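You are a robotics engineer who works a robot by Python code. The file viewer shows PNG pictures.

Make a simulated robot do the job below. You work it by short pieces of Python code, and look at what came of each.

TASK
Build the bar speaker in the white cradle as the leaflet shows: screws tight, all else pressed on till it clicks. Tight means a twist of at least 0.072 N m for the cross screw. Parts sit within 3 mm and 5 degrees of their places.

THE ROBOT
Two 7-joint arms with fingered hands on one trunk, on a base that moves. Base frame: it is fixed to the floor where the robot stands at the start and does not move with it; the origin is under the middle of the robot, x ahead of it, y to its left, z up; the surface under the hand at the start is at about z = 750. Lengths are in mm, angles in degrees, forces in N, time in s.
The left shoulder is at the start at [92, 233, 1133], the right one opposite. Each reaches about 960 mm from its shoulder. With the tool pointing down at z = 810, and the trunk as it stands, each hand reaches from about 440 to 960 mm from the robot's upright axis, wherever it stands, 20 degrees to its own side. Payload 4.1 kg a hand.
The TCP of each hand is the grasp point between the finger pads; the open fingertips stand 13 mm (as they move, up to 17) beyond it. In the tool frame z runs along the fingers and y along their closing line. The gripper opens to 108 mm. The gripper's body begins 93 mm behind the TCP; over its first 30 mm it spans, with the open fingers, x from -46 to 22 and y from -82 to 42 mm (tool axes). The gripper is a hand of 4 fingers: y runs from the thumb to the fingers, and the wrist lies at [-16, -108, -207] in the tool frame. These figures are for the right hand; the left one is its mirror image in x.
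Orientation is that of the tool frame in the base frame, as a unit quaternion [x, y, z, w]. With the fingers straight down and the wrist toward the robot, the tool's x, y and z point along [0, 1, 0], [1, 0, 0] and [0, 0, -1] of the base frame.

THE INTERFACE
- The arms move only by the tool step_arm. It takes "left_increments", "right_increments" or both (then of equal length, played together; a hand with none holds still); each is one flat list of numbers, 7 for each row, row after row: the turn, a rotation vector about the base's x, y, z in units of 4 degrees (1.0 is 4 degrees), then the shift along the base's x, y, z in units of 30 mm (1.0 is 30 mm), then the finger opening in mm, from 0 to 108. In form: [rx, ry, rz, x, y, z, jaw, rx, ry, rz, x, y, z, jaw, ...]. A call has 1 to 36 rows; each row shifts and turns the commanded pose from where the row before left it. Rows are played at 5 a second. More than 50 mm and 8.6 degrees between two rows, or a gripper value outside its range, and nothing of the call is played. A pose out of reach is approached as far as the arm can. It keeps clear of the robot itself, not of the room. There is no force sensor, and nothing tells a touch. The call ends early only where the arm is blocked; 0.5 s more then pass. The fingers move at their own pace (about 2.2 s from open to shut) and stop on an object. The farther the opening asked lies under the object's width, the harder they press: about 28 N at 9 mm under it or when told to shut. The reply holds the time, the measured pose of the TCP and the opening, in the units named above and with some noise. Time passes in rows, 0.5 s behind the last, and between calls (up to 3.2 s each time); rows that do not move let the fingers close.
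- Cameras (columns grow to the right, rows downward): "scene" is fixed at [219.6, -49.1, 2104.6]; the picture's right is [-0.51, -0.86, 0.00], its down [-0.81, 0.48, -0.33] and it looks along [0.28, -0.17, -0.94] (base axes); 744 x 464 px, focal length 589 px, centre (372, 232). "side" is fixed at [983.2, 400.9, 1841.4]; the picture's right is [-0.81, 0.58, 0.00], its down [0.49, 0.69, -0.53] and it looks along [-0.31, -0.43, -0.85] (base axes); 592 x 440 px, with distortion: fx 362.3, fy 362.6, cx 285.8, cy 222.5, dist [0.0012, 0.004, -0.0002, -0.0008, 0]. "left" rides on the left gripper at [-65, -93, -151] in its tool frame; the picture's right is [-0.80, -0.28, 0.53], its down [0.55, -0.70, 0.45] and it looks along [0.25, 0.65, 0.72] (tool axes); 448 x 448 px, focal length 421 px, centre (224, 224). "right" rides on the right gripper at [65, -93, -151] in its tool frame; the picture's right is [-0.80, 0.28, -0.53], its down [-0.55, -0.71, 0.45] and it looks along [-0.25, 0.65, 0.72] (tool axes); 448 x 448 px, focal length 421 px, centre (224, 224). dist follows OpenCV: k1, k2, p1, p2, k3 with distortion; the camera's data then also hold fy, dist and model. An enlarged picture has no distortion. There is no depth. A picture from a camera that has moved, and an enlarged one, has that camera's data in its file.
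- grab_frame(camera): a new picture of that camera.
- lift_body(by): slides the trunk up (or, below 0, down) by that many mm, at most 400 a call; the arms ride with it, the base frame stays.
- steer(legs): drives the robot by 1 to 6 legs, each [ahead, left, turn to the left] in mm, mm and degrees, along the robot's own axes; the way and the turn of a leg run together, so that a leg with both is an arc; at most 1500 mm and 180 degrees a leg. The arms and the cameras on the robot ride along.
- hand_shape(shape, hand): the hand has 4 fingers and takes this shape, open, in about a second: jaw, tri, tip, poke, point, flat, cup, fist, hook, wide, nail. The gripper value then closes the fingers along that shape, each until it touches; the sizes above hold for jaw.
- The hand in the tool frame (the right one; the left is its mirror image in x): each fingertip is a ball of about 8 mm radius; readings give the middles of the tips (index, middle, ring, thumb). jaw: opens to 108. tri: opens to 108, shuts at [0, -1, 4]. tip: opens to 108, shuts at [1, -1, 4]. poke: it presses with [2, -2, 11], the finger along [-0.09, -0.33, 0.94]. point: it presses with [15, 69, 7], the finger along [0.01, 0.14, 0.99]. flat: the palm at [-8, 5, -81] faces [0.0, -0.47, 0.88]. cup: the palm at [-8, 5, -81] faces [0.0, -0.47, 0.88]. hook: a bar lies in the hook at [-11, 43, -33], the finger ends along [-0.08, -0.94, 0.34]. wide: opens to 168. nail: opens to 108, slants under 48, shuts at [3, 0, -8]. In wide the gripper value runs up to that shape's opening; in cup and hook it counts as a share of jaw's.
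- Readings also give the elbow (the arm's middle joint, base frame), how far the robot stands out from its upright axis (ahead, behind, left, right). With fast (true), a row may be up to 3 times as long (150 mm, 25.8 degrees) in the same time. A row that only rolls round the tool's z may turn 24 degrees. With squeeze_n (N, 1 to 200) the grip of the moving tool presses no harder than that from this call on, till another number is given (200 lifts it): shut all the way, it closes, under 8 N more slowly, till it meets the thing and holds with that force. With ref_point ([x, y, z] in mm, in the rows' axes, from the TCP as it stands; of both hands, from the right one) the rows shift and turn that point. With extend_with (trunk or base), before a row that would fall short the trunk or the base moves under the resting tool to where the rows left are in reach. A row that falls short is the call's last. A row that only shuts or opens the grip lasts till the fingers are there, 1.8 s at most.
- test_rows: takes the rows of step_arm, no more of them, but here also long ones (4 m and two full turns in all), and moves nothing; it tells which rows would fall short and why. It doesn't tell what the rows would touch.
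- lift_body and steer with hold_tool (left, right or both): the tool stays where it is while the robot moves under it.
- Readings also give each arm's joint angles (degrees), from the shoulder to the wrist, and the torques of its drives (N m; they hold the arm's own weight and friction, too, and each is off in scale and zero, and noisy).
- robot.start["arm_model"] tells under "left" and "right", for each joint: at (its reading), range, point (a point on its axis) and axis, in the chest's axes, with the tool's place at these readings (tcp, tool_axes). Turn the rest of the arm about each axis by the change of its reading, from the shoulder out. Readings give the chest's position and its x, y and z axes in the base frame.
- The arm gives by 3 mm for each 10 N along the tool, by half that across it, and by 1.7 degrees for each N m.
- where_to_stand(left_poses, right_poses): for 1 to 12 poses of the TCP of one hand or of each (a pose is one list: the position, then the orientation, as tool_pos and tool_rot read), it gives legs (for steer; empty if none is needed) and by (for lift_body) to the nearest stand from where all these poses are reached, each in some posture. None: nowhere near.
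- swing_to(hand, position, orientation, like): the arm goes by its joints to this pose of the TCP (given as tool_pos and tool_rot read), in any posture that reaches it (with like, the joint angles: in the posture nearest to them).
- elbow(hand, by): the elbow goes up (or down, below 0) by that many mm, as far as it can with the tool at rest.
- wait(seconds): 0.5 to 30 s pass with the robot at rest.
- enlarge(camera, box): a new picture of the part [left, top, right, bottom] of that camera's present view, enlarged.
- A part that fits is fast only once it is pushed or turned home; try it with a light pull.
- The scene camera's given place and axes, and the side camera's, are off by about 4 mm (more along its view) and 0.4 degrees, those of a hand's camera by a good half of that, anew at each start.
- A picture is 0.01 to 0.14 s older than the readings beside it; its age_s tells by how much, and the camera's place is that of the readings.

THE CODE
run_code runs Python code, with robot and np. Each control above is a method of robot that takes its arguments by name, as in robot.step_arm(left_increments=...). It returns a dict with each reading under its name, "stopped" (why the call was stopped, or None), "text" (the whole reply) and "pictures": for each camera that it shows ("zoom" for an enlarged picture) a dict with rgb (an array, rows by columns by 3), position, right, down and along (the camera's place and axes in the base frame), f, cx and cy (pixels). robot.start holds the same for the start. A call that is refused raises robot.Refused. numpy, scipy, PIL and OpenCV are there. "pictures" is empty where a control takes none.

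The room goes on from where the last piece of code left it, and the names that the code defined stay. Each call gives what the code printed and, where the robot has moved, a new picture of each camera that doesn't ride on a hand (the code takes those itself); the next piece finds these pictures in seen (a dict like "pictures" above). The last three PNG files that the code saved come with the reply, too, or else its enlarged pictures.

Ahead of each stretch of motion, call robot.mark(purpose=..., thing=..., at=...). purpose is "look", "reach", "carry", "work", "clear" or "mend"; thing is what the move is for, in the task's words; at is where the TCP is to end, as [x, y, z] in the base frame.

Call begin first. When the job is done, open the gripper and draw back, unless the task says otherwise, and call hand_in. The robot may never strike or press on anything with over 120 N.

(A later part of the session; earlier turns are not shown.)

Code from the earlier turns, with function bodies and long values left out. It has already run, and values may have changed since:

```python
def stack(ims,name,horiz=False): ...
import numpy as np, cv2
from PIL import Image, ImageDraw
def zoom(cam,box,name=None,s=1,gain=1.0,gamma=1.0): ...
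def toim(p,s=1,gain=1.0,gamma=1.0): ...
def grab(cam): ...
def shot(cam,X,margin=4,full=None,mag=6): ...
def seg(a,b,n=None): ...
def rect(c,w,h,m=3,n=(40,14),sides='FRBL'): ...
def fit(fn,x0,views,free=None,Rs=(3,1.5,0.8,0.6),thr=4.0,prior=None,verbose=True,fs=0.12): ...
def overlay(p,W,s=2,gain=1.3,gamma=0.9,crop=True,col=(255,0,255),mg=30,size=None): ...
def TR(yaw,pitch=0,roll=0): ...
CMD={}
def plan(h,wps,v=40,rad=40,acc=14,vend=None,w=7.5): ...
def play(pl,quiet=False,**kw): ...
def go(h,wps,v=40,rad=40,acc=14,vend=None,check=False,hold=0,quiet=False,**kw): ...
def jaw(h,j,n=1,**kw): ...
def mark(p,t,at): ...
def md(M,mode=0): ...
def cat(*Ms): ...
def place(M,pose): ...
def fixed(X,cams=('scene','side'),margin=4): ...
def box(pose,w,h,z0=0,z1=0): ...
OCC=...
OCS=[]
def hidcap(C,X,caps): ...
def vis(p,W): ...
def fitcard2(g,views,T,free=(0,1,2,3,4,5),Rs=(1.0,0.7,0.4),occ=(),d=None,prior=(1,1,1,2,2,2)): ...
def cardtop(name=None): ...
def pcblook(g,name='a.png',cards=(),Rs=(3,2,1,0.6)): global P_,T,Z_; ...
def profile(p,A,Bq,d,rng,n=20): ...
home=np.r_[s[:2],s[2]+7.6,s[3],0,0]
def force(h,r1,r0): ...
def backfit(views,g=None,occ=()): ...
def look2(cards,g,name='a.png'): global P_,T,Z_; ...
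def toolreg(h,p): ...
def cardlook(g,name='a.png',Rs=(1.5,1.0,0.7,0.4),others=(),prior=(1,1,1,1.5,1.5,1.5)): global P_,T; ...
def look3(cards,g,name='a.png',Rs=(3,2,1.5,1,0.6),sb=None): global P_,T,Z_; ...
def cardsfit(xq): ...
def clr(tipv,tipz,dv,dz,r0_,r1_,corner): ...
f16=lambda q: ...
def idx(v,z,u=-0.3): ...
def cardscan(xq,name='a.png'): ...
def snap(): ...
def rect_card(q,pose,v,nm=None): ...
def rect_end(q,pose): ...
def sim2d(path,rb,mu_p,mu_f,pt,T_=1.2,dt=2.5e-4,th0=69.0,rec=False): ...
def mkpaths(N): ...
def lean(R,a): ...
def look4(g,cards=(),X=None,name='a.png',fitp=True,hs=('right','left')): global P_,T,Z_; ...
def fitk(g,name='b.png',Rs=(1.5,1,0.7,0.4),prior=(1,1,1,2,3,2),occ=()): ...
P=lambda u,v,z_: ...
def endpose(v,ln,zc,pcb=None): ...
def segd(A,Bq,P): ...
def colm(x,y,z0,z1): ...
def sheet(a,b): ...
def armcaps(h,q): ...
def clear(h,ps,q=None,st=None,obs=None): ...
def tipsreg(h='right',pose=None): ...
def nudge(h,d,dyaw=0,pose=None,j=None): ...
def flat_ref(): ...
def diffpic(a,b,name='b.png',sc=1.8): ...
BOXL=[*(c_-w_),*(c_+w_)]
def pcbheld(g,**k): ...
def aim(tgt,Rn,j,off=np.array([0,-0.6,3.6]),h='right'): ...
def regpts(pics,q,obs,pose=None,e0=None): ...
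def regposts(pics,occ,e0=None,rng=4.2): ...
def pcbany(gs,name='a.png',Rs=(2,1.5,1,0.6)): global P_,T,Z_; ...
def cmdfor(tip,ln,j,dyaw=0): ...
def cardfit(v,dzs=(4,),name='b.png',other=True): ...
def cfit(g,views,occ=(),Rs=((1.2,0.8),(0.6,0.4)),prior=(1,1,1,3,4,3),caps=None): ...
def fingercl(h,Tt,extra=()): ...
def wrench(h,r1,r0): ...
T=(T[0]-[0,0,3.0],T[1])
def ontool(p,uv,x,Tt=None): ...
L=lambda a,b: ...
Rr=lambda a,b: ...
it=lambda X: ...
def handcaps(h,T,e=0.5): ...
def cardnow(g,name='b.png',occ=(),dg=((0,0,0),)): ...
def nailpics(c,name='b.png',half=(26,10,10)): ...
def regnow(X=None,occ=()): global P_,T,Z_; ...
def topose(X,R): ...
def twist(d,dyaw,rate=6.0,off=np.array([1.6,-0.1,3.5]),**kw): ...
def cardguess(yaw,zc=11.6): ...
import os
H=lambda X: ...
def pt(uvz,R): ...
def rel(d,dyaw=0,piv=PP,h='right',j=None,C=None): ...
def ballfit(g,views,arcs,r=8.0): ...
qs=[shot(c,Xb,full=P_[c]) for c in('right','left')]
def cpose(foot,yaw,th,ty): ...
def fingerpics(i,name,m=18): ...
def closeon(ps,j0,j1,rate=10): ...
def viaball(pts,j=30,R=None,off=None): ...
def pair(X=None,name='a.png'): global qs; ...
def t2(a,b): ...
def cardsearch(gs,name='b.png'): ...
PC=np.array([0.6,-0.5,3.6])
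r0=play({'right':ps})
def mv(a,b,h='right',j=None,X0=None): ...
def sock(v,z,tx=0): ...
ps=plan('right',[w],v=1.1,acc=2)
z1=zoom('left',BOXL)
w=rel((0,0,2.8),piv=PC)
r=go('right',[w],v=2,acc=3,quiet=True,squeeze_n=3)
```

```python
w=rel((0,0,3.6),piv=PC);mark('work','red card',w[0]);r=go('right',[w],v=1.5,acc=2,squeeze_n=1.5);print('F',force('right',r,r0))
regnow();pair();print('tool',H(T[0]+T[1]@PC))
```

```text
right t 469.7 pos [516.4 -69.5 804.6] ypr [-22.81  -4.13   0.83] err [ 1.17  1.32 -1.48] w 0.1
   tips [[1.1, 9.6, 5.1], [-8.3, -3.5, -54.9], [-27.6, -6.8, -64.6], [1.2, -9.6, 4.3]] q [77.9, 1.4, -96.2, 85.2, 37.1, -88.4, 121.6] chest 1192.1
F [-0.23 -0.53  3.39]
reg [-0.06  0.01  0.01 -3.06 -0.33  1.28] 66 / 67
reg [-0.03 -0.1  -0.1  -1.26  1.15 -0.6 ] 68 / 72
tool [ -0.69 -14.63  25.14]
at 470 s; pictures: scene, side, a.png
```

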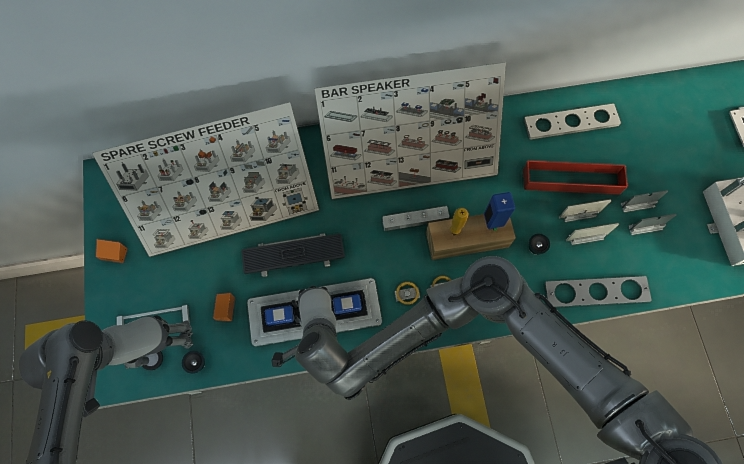

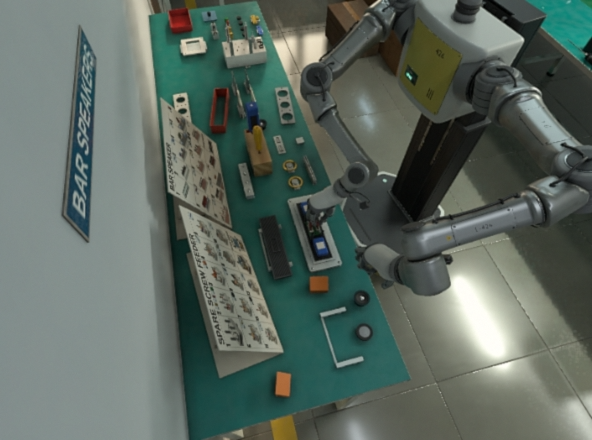

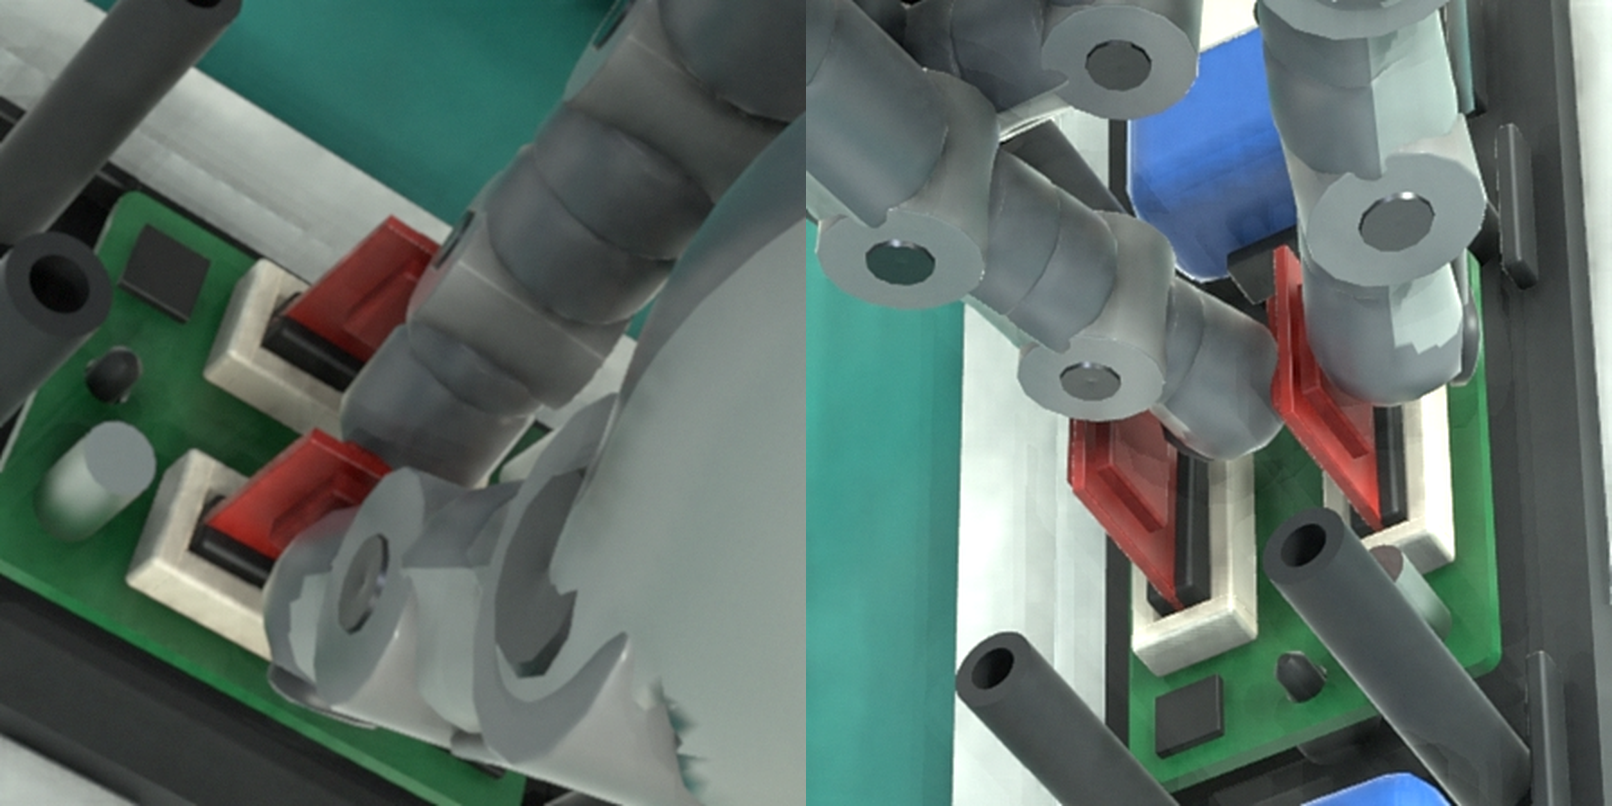

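```python
mark('clear','red card',rel((0,0,18))[0]);r=go('right',[rel((0,-0.3,-0.8),piv=PC,j=0)],v=2,quiet=True)
r=jaw('right',6.5,1,quiet=True)
regnow();c=H(T[0]+T[1]@PC);print(c)
R5=TR(-23,-2.5);wps=viaball([(c[0],c[1],42),(0,13,42),(0,13,38.5)],j=6.5,R=R5,off=PC);ps=plan('right',wps,v=7,rad=[6,2],acc=4);print(len(ps));mark('reach','red card',wps[-1][0])
r0=play({'right':ps});regnow();print('tool',H(T[0]+T[1]@PC),tipsreg(pose=home)[[0,3]].round(1).tolist());pair()
```

```text
reg [ 0.04 -0.09  0.02 -1.39 -1.42 -0.09] 72 / 74
reg [ 0.   -0.04 -0.   -0.78  0.08 -0.76] 79 / 88
[ -0.7  -12.81  23.75]
8
right t 473.6 pos [538.7 -79.5 820. ] ypr [-23.1   -2.89   0.01] err [-0.14  1.25 -0.03] w 5.8
   tips [[0.9, 11.4, 5.3], [-9.0, -4.1, -49.7], [-26.9, -6.5, -60.3], [-0.6, -12.9, 3.0]] q [79.4, 2.1, -94.3, 82.2, 40.1, -86.6, 117.7] chest 1193.1
reg [-0.05  0.02  0.09 -2.26 -1.3   0.04] 81 / 83
reg [ 0.03 -0.06 -0.01 -0.73 -0.47 -1.01] 119 / 125
tool [ 0.46 12.46 39.05] [[0.5, 24.4, 38.0], [1.3, 0.0, 39.0]]
at 474 s; pictures: scene, side, a.png
```

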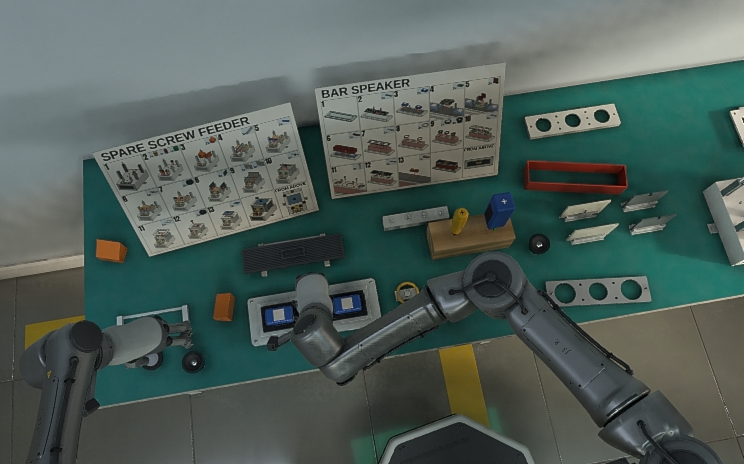

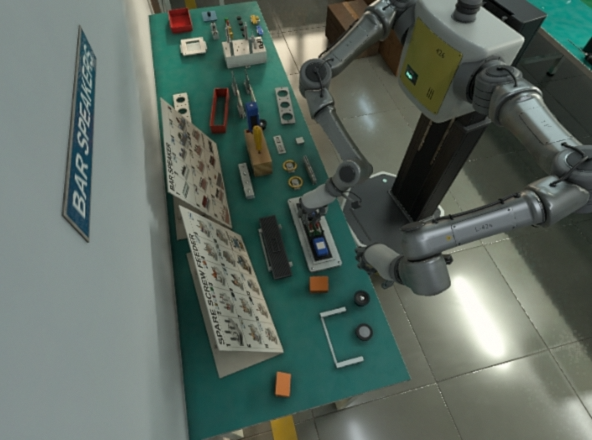

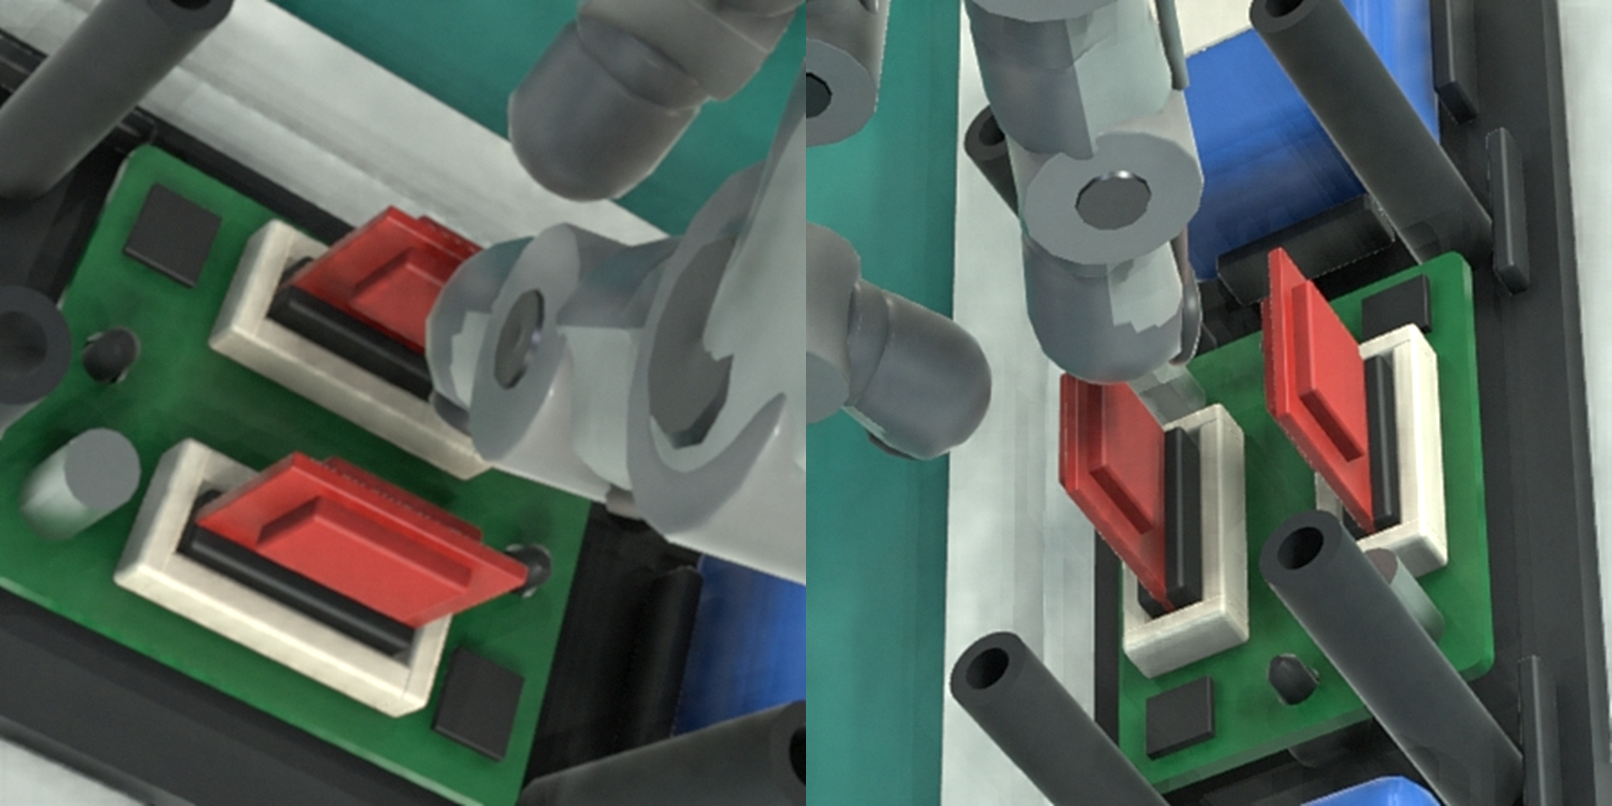

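```python
print('card2 TL',t2((294,453),(1276,417)),'TR',t2((528,570),(1277,249)),'card1 TL',t2((389,207),(1066,489)))
print('index',t2((588,120),(928,394)),'thumb',t2((523,340),(1105,305)))
k2=cardsearch([sock(-12,0.3)]);k1=cardsearch([sock(12,1.5)],'a.png')
```

```text
card2 TL (array([-12.2 , -11.73,  26.67]), np.float64(0.10585241892286967)) TR (array([ 11.7 , -11.85,  26.73]), np.float64(0.3309832812824494)) card1 TL (array([-12.18,  12.39,  28.28]), np.float64(0.19435239367796184))
index (array([ 0.32, 25.03, 37.17]), np.float64(0.33698771591827964)) thumb (array([-0.4 ,  1.22, 39.1 ]), np.float64(0.41531075447866495))
257 [  0.51 -12.09   0.72   0.3   -0.25  -1.49]
corners [[-11.5, -12.2, 0.4], [12.5, -12.0, 1.0], [11.8, -11.9, 27.2], [-12.2, -12.0, 26.6]] tips in card [[1.2, 36.4, 37.4], [1.8, 11.9, 38.3]]
152 [ 0.72 13.31  2.12 -0.45  2.91 -1.94]
corners [[-11.3, 13.4, 1.7], [12.7, 13.2, 2.5], [11.8, 11.9, 28.7], [-12.2, 12.1, 27.9]] tips in card [[0.9, 12.9, 35.2], [1.9, -11.4, 37.5]]
at 474 s; pictures: b.png, a.png
```

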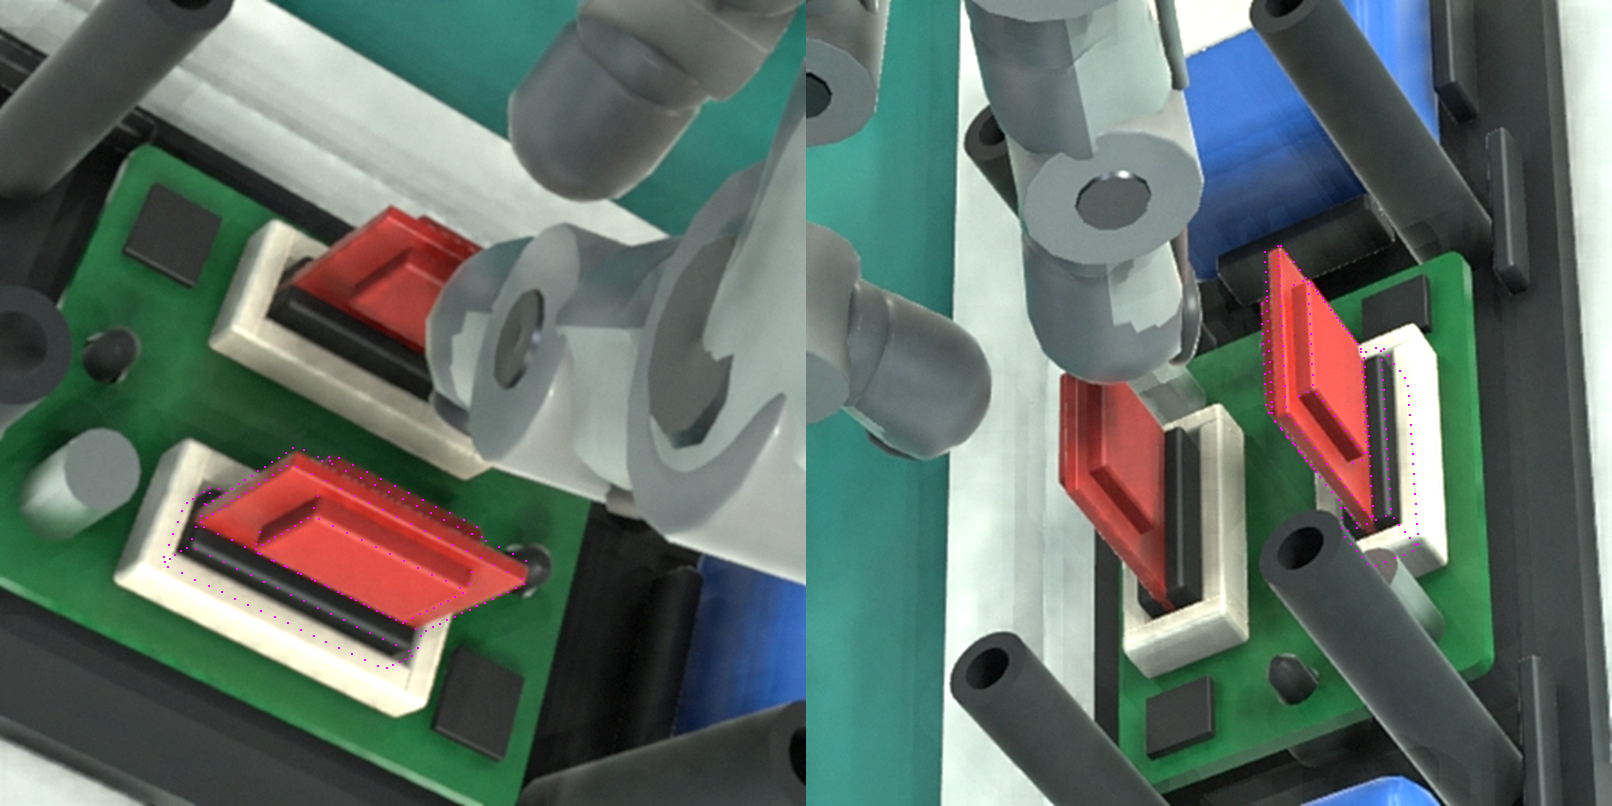

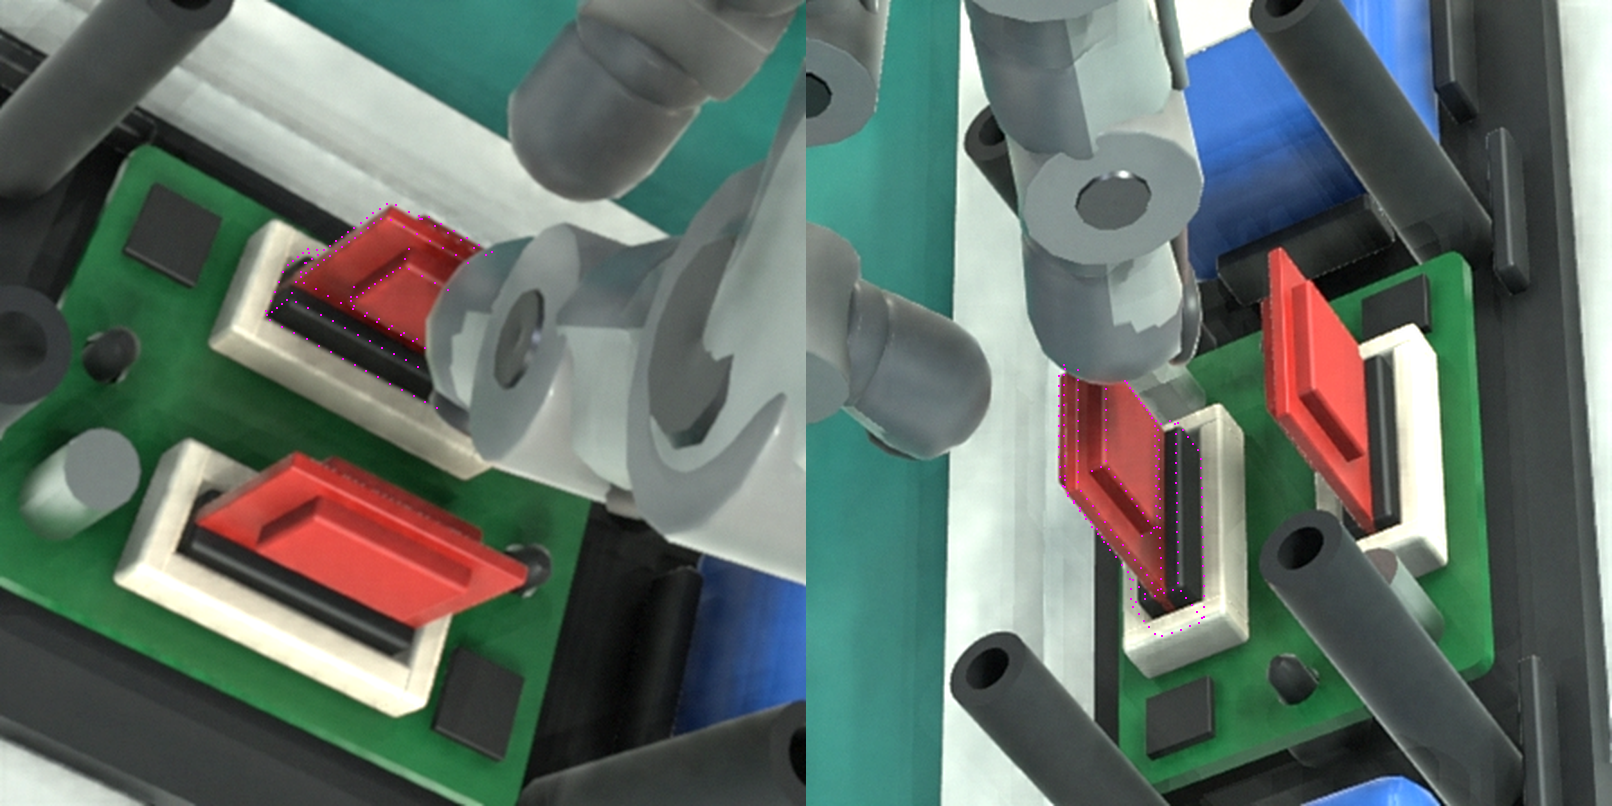

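```python
R5=TR(-23,-4.5);wps=viaball([(0.2,12.7,34),(0.2,12.7,27)],j=6.5,R=R5,off=PC);ps=plan('right',wps,v=2.5,rad=1,acc=3,w=20);mark('reach','red card',wps[-1][0]);r=play({'right':ps},quiet=True);print('F',force('right',r,r0))
w=rel((0,-1.1,0),piv=PC,j=0);r=play({'right':[w]*3},squeeze_n=3);print('F',force('right',r,r0))
regnow();print('tool',H(T[0]+T[1]@PC),tipsreg(pose=home)[[0,3]].round(1).tolist());pair()
```

```text
F [-0.12  0.59 -0.69]
right t 476.2 pos [539.8 -80.7 808.4] ypr [-23.2   -4.36   0.15] err [ 1.76 -0.53  0.41] w 0.0
   tips [[1.1, 7.4, 5.0], [-8.8, -4.8, -56.4], [-27.1, -6.2, -63.6], [1.1, -10.2, 4.2]] q [78.3, 1.3, -95.8, 81.1, 38.0, -86.1, 118.7] chest 1193.1
F [ 0.83 -0.55 -0.1 ]
reg [-0.01 -0.02  0.04 -0.34 -1.15 -0.41] 68 / 70
reg [ 0.07 -0.04 -0.   -0.73 -0.68 -1.02] 107 / 114
tool [-0.09 12.42 26.33] [[-0.4, 20.4, 25.5], [-0.9, 2.8, 25.0]]
at 476 s; pictures: scene, side, a.png
```

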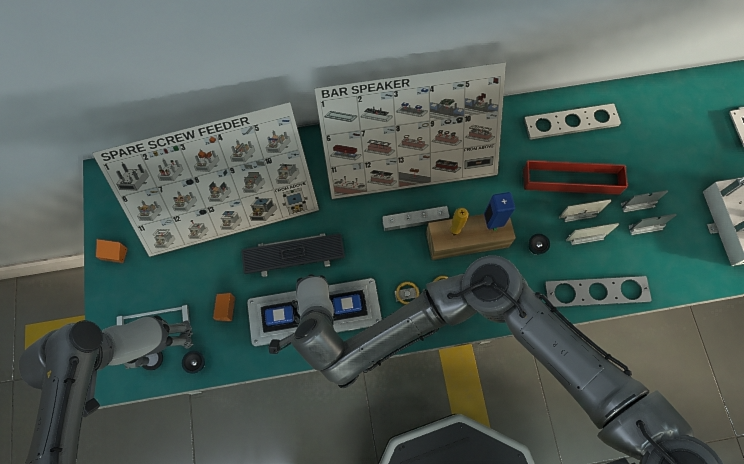

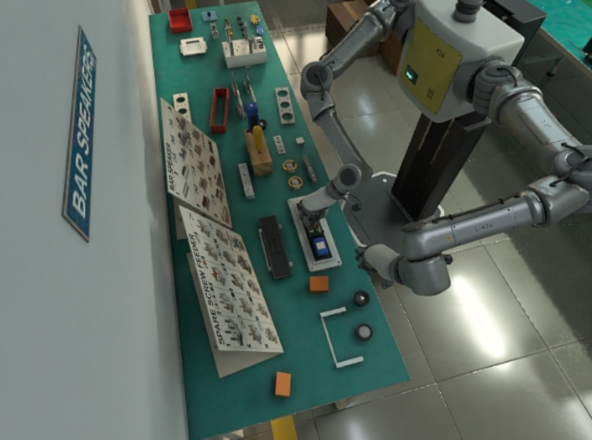

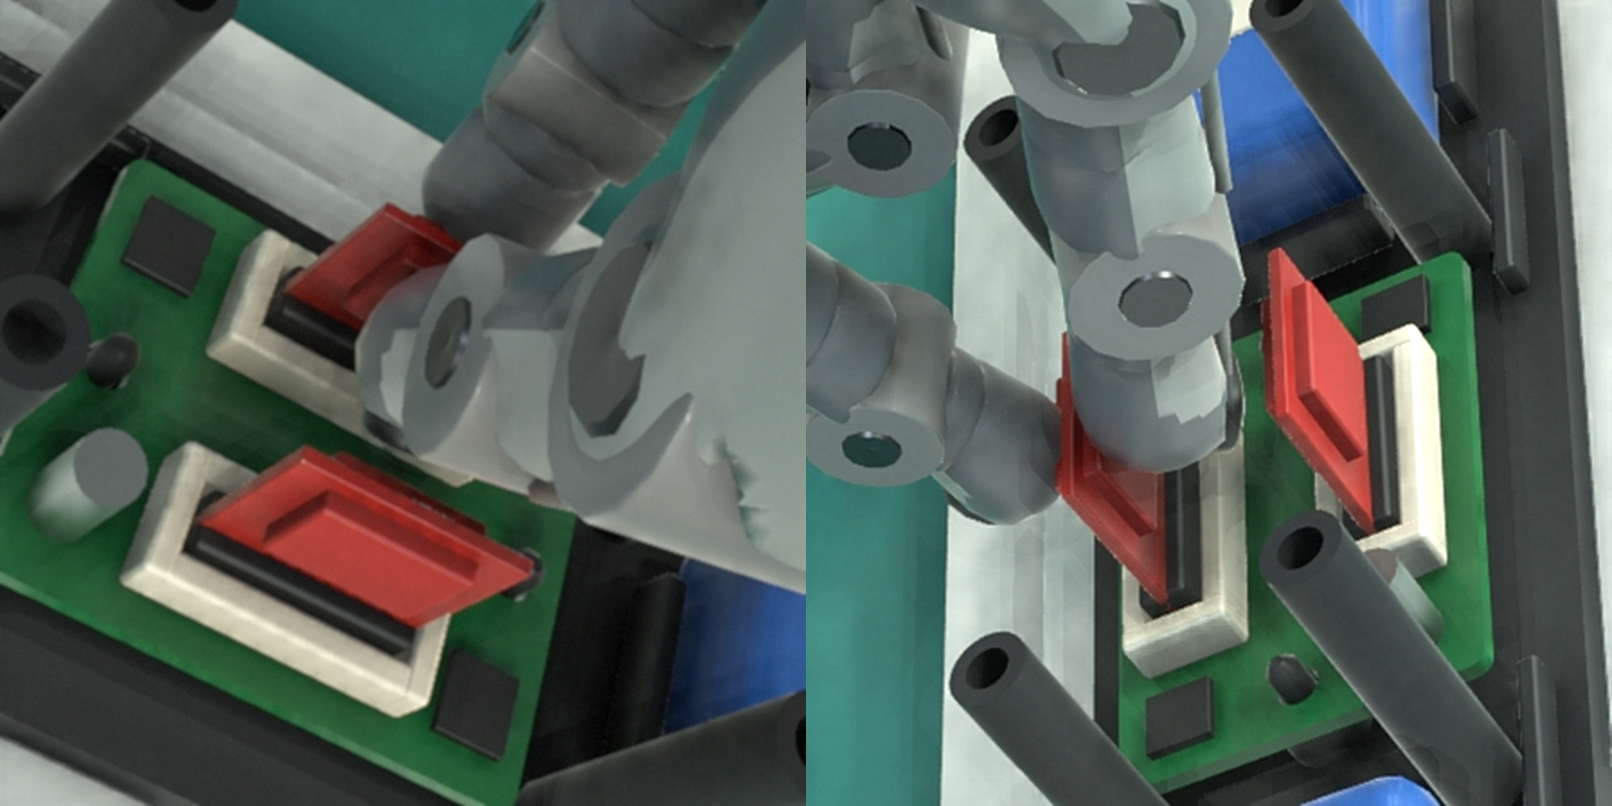

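```python
w=rel((0,-0.2,-4.7),piv=PC);mark('work','red card',w[0]);ps=plan('right',[w],v=1.1,acc=2)
r=play({'right':ps},squeeze_n=7);print('F',force('right',r,r0))
w=rel((0,0,2.8),piv=PC);r=go('right',[w],v=2,acc=3,quiet=True,squeeze_n=3);print('F',force('right',r,r0));regnow();pair(name='b.png');qa=qs
w=rel((0,0,3.2),piv=PC);r=go('right',[w],v=1.5,acc=2,squeeze_n=1.5);print('F',force('right',r,r0))
regnow();pair();print('tool',H(T[0]+T[1]@PC))
```

```text
right t 477.3 pos [539.6 -78.8 806.5] ypr [-23.2   -4.36   0.15] err [1.75 1.29 3.21] w 0.0
   tips [[1.8, 7.0, 4.8], [-8.9, -2.6, -62.5], [-26.3, -4.7, -70.1], [1.1, -10.2, 4.2]] q [78.1, 1.2, -95.9, 80.9, 37.7, -86.0, 118.8] chest 1193.1
F [-1.15  1.66 -6.47]
F [-0.21  0.61 -1.08]
reg [-0.02 -0.01  0.05 -2.31 -0.66 -0.9 ] 71 / 72
reg [ 0.07 -0.05 -0.01 -0.99 -0.73 -1.16] 96 / 109
right t 479.2 pos [538.  -79.7 809.5] ypr [-23.2   -4.36   0.15] err [0.15 0.39 0.21] w 0.0
   tips [[1.4, 8.4, 4.4], [-9.3, -4.1, -54.3], [-26.7, -7.6, -63.4], [1.3, -9.6, 3.4]] q [78.3, 1.4, -95.5, 81.3, 37.9, -86.4, 118.6] chest 1192.4
F [ 0.58 -0.45  1.7 ]
reg [-0.01 -0.03 -0.   -0.27 -0.2   0.12] 69 / 70
reg [ 0.08 -0.03 -0.04 -1.26 -0.44 -1.09] 103 / 115
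tool [-0.07 11.52 27.52]
at 479 s; pictures: scene, side, b.png, a.png
```

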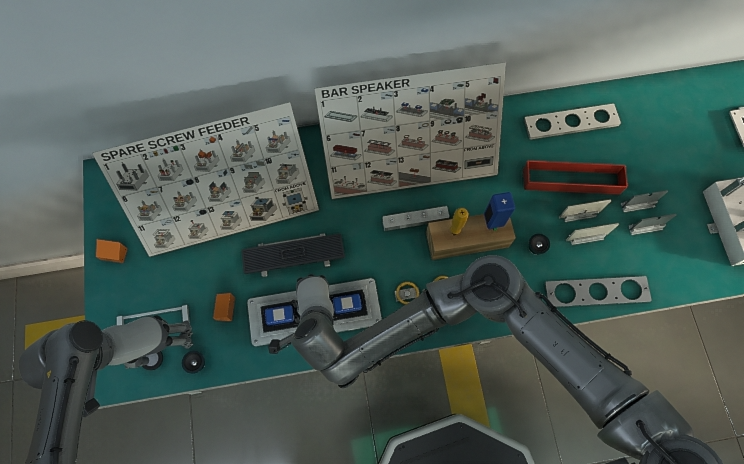

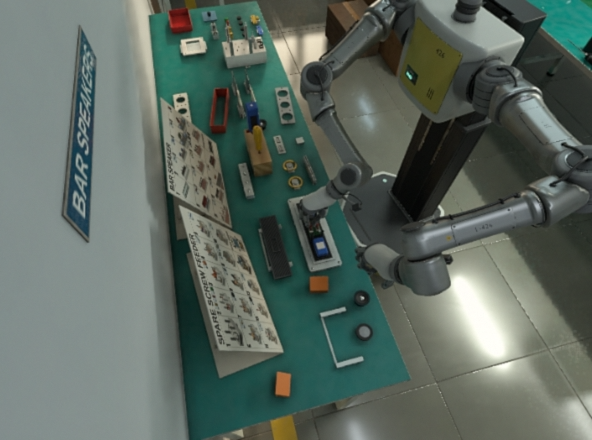

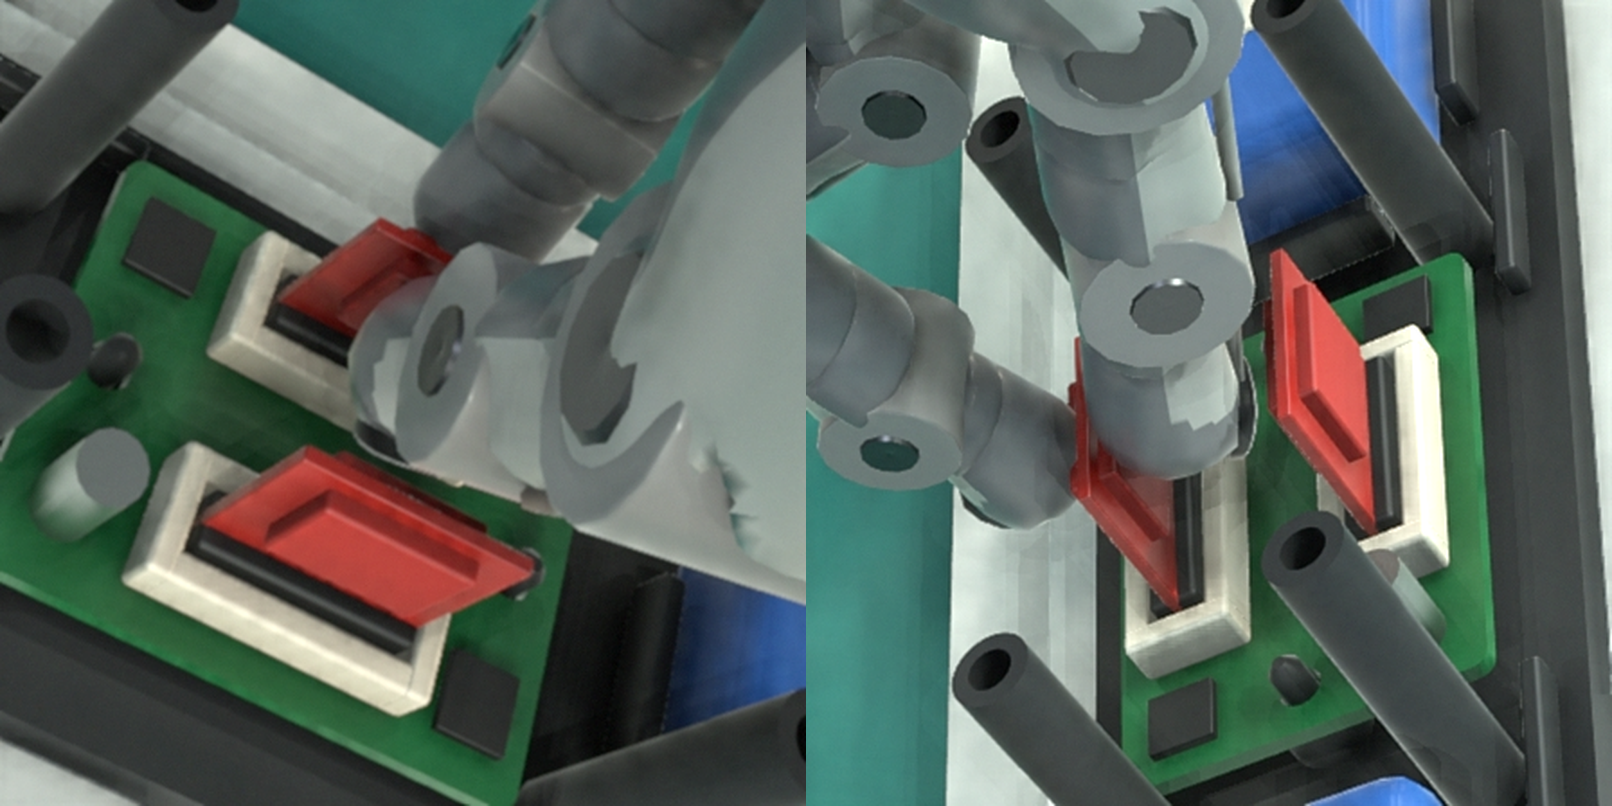

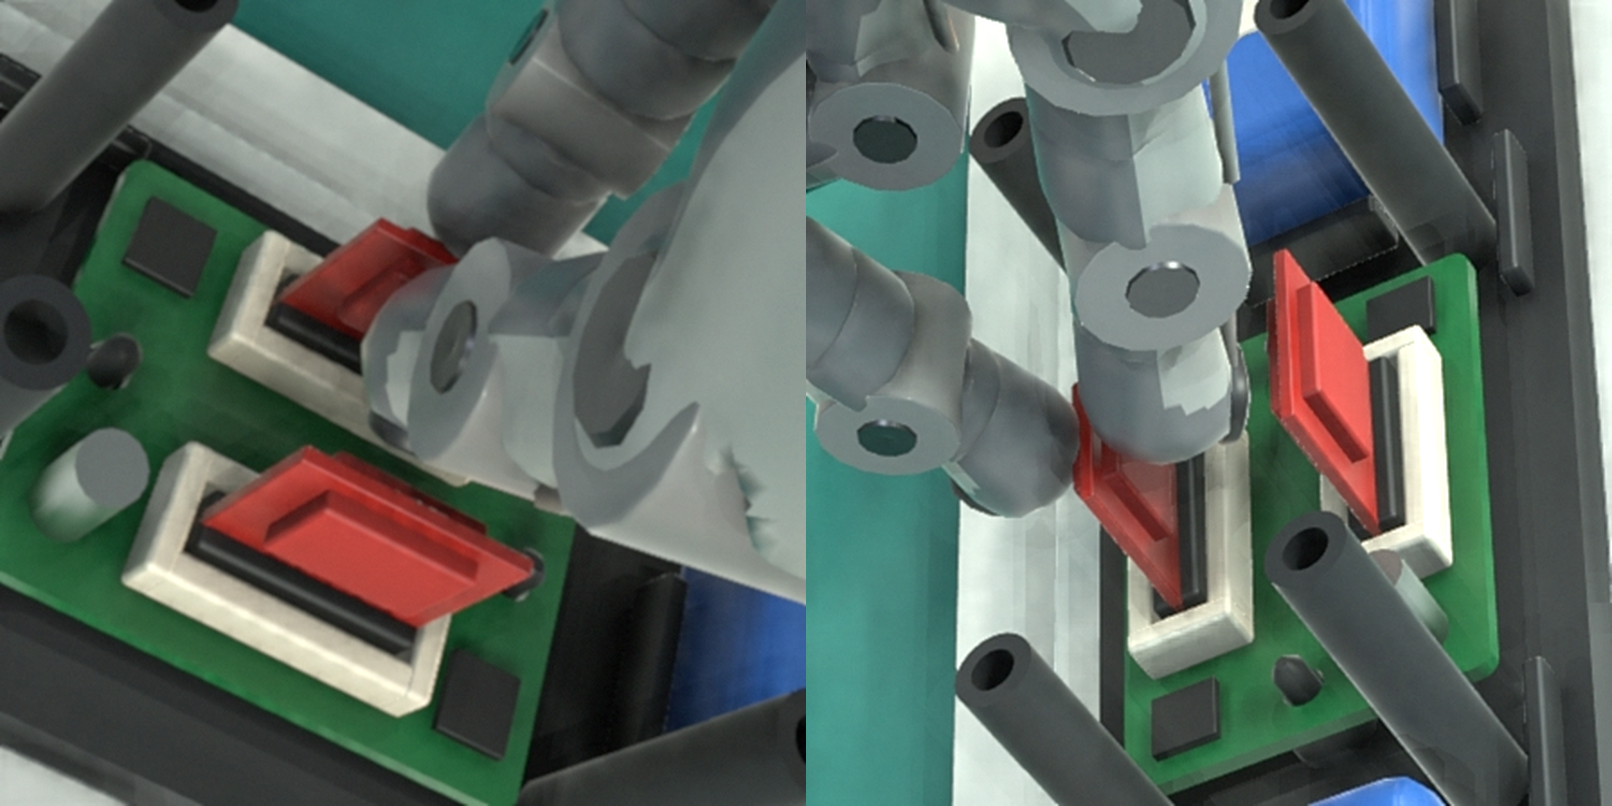

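```python
f=grab('scene')
a=zoom('scene',[318,125,412,184]);b=zoom('scene',[408,115,505,176]);c=zoom('scene',[320,150,420,205]);d=zoom('scene',[410,145,505,200])
stack([stack([toim(a,1.05,1.15),toim(b,1.05,1.15)],'t.png',True) or Image.open('t.png').copy(),stack([toim(c,1.05,1.15),toim(d,1.05,1.15)],'t2.png',True) or Image.open('t2.png').copy()],'a.png',False)
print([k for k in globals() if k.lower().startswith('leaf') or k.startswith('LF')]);print(sorted(os.listdir('.')))
```

```text
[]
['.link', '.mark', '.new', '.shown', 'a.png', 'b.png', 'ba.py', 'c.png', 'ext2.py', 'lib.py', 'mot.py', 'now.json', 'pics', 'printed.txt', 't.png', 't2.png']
at 479 s; pictures: t.png, t2.png, a.png
```

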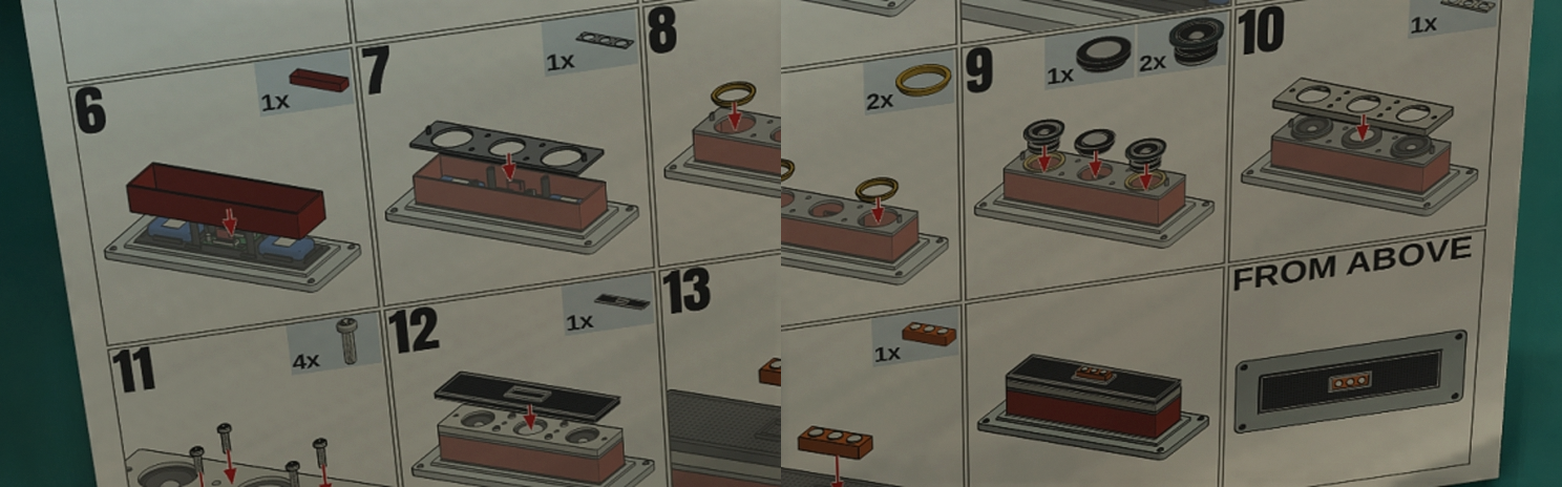

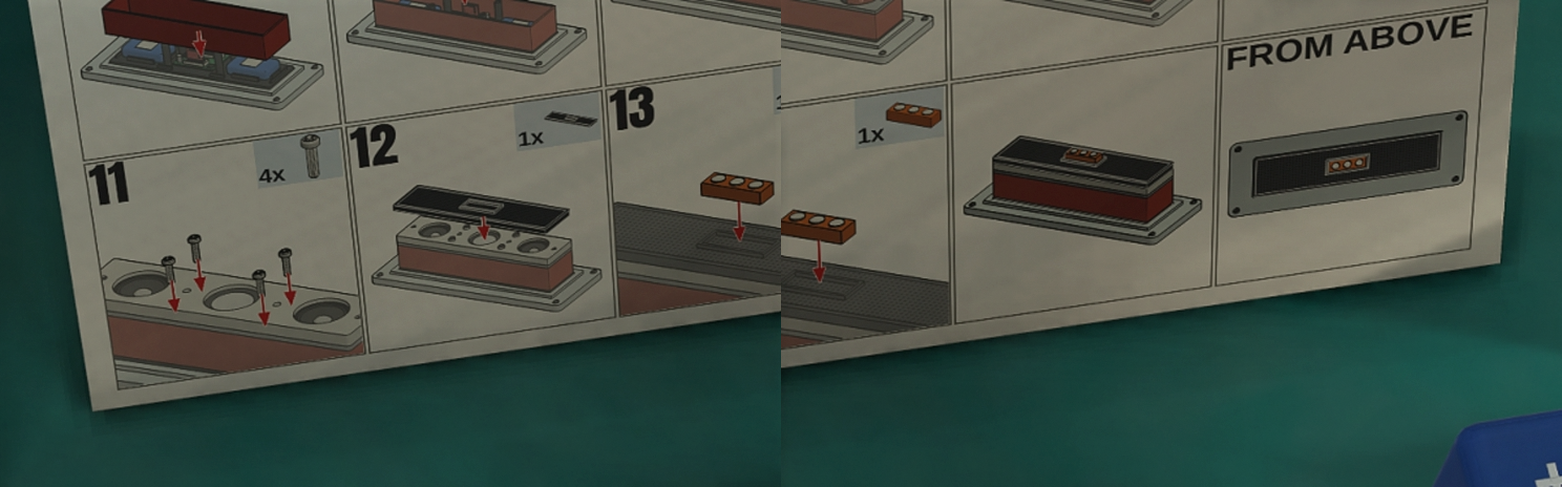

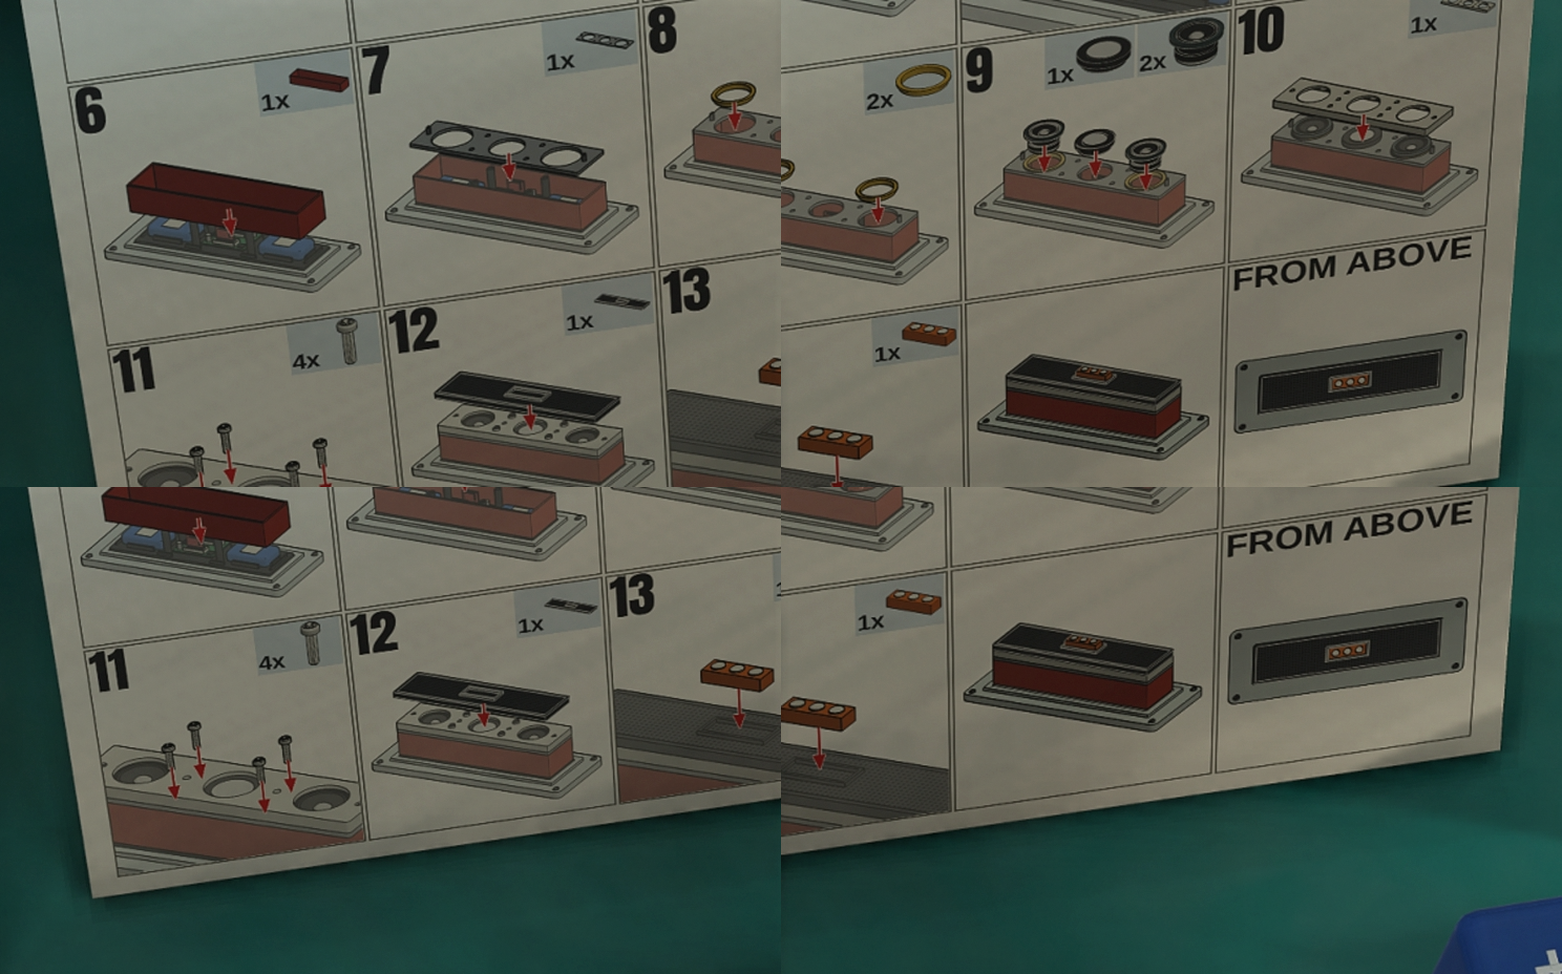

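```python
OCC[:]=[];OCS[:]=[]
hs=np.array([484.4,-791.3,792.4,-33.95,0,0]);vs=fixed(box(hs,250,70,-43,0))
def hmodel(L,W,Ht,t):
    return cat(md(rect((0,0,0),L,W,4),0),md(rect((0,0,0),L-2*t,W-2*t,4),0),md(rect((0,0,-Ht),L,W,4),1),*[seg((a*L/2,b*W/2,-4),(a*L/2,b*W/2,-Ht+4),6) for a,b in((-1,-1),(1,-1),(-1,1))])
x,ms=fit(lambda x,i:place(hmodel(x[4],x[5],x[6],x[7]),np.r_[x[:4],0,0]),np.r_[hs[:4],240,60,42,2.5],vs,range(8),Rs=(2.5,1.5,1,0.7),prior=(5,5,2,2,1,1,1,1))
W=place(hmodel(*x[4:]),np.r_[x[:4],0,0]);hs=np.r_[x[:4],0,0]
X=box(hs,330,260,-43,60)
stack([overlay(shot(c,X),W,s=1.3,crop=False) for c in('scene','side')],'a.png',True)
stack([overlay(q,W,s=1,crop=False) for q in(vs[0][0],vs[1][0])],'b.png',True)
```

```text
[ 484.11 -791.14  792.51  -34.13  240.68   60.35   42.56    3.29] inliers [(253, 342, 0.07), (252, 342, 0.07)]
at 479 s; pictures: a.png, b.png
```

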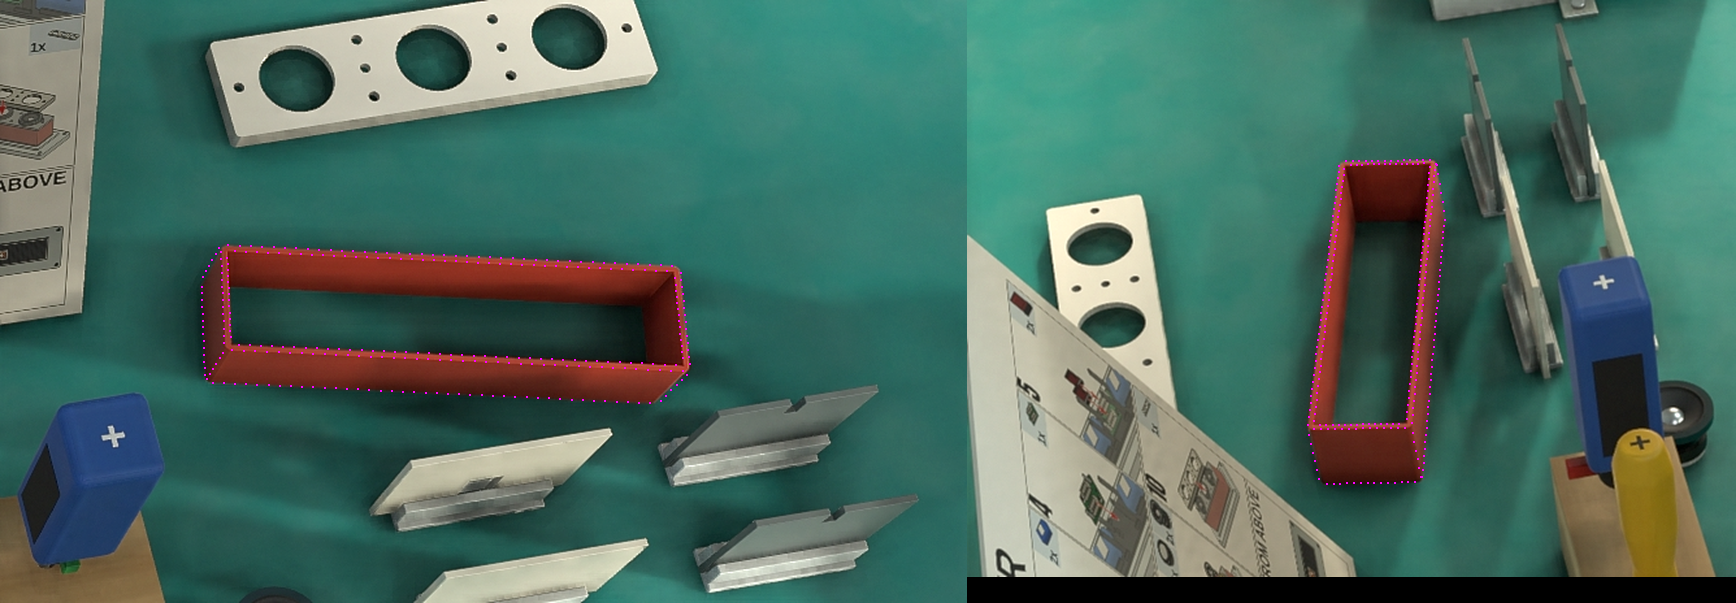

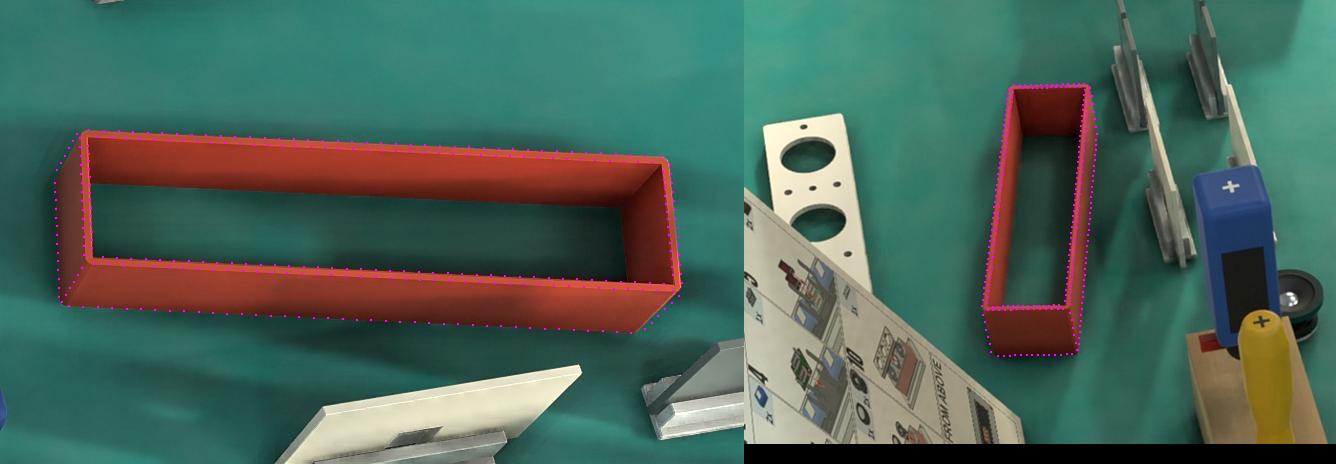

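```python
Xp=np.array([[a,b,c] for a in(340,440) for b in(-900,-730) for c in(750,850)])
qa_=shot('scene',Xp);qb_=shot('side',Xp);stack([toim(qa_,1.3,1.2),toim(qb_,1.4,1.2)],'a.png',True);print(qa_['rgb'].shape,qb_['rgb'].shape)
```

```text
(464, 744, 3) (444, 592, 3)
at 479 s; pictures: a.png
```

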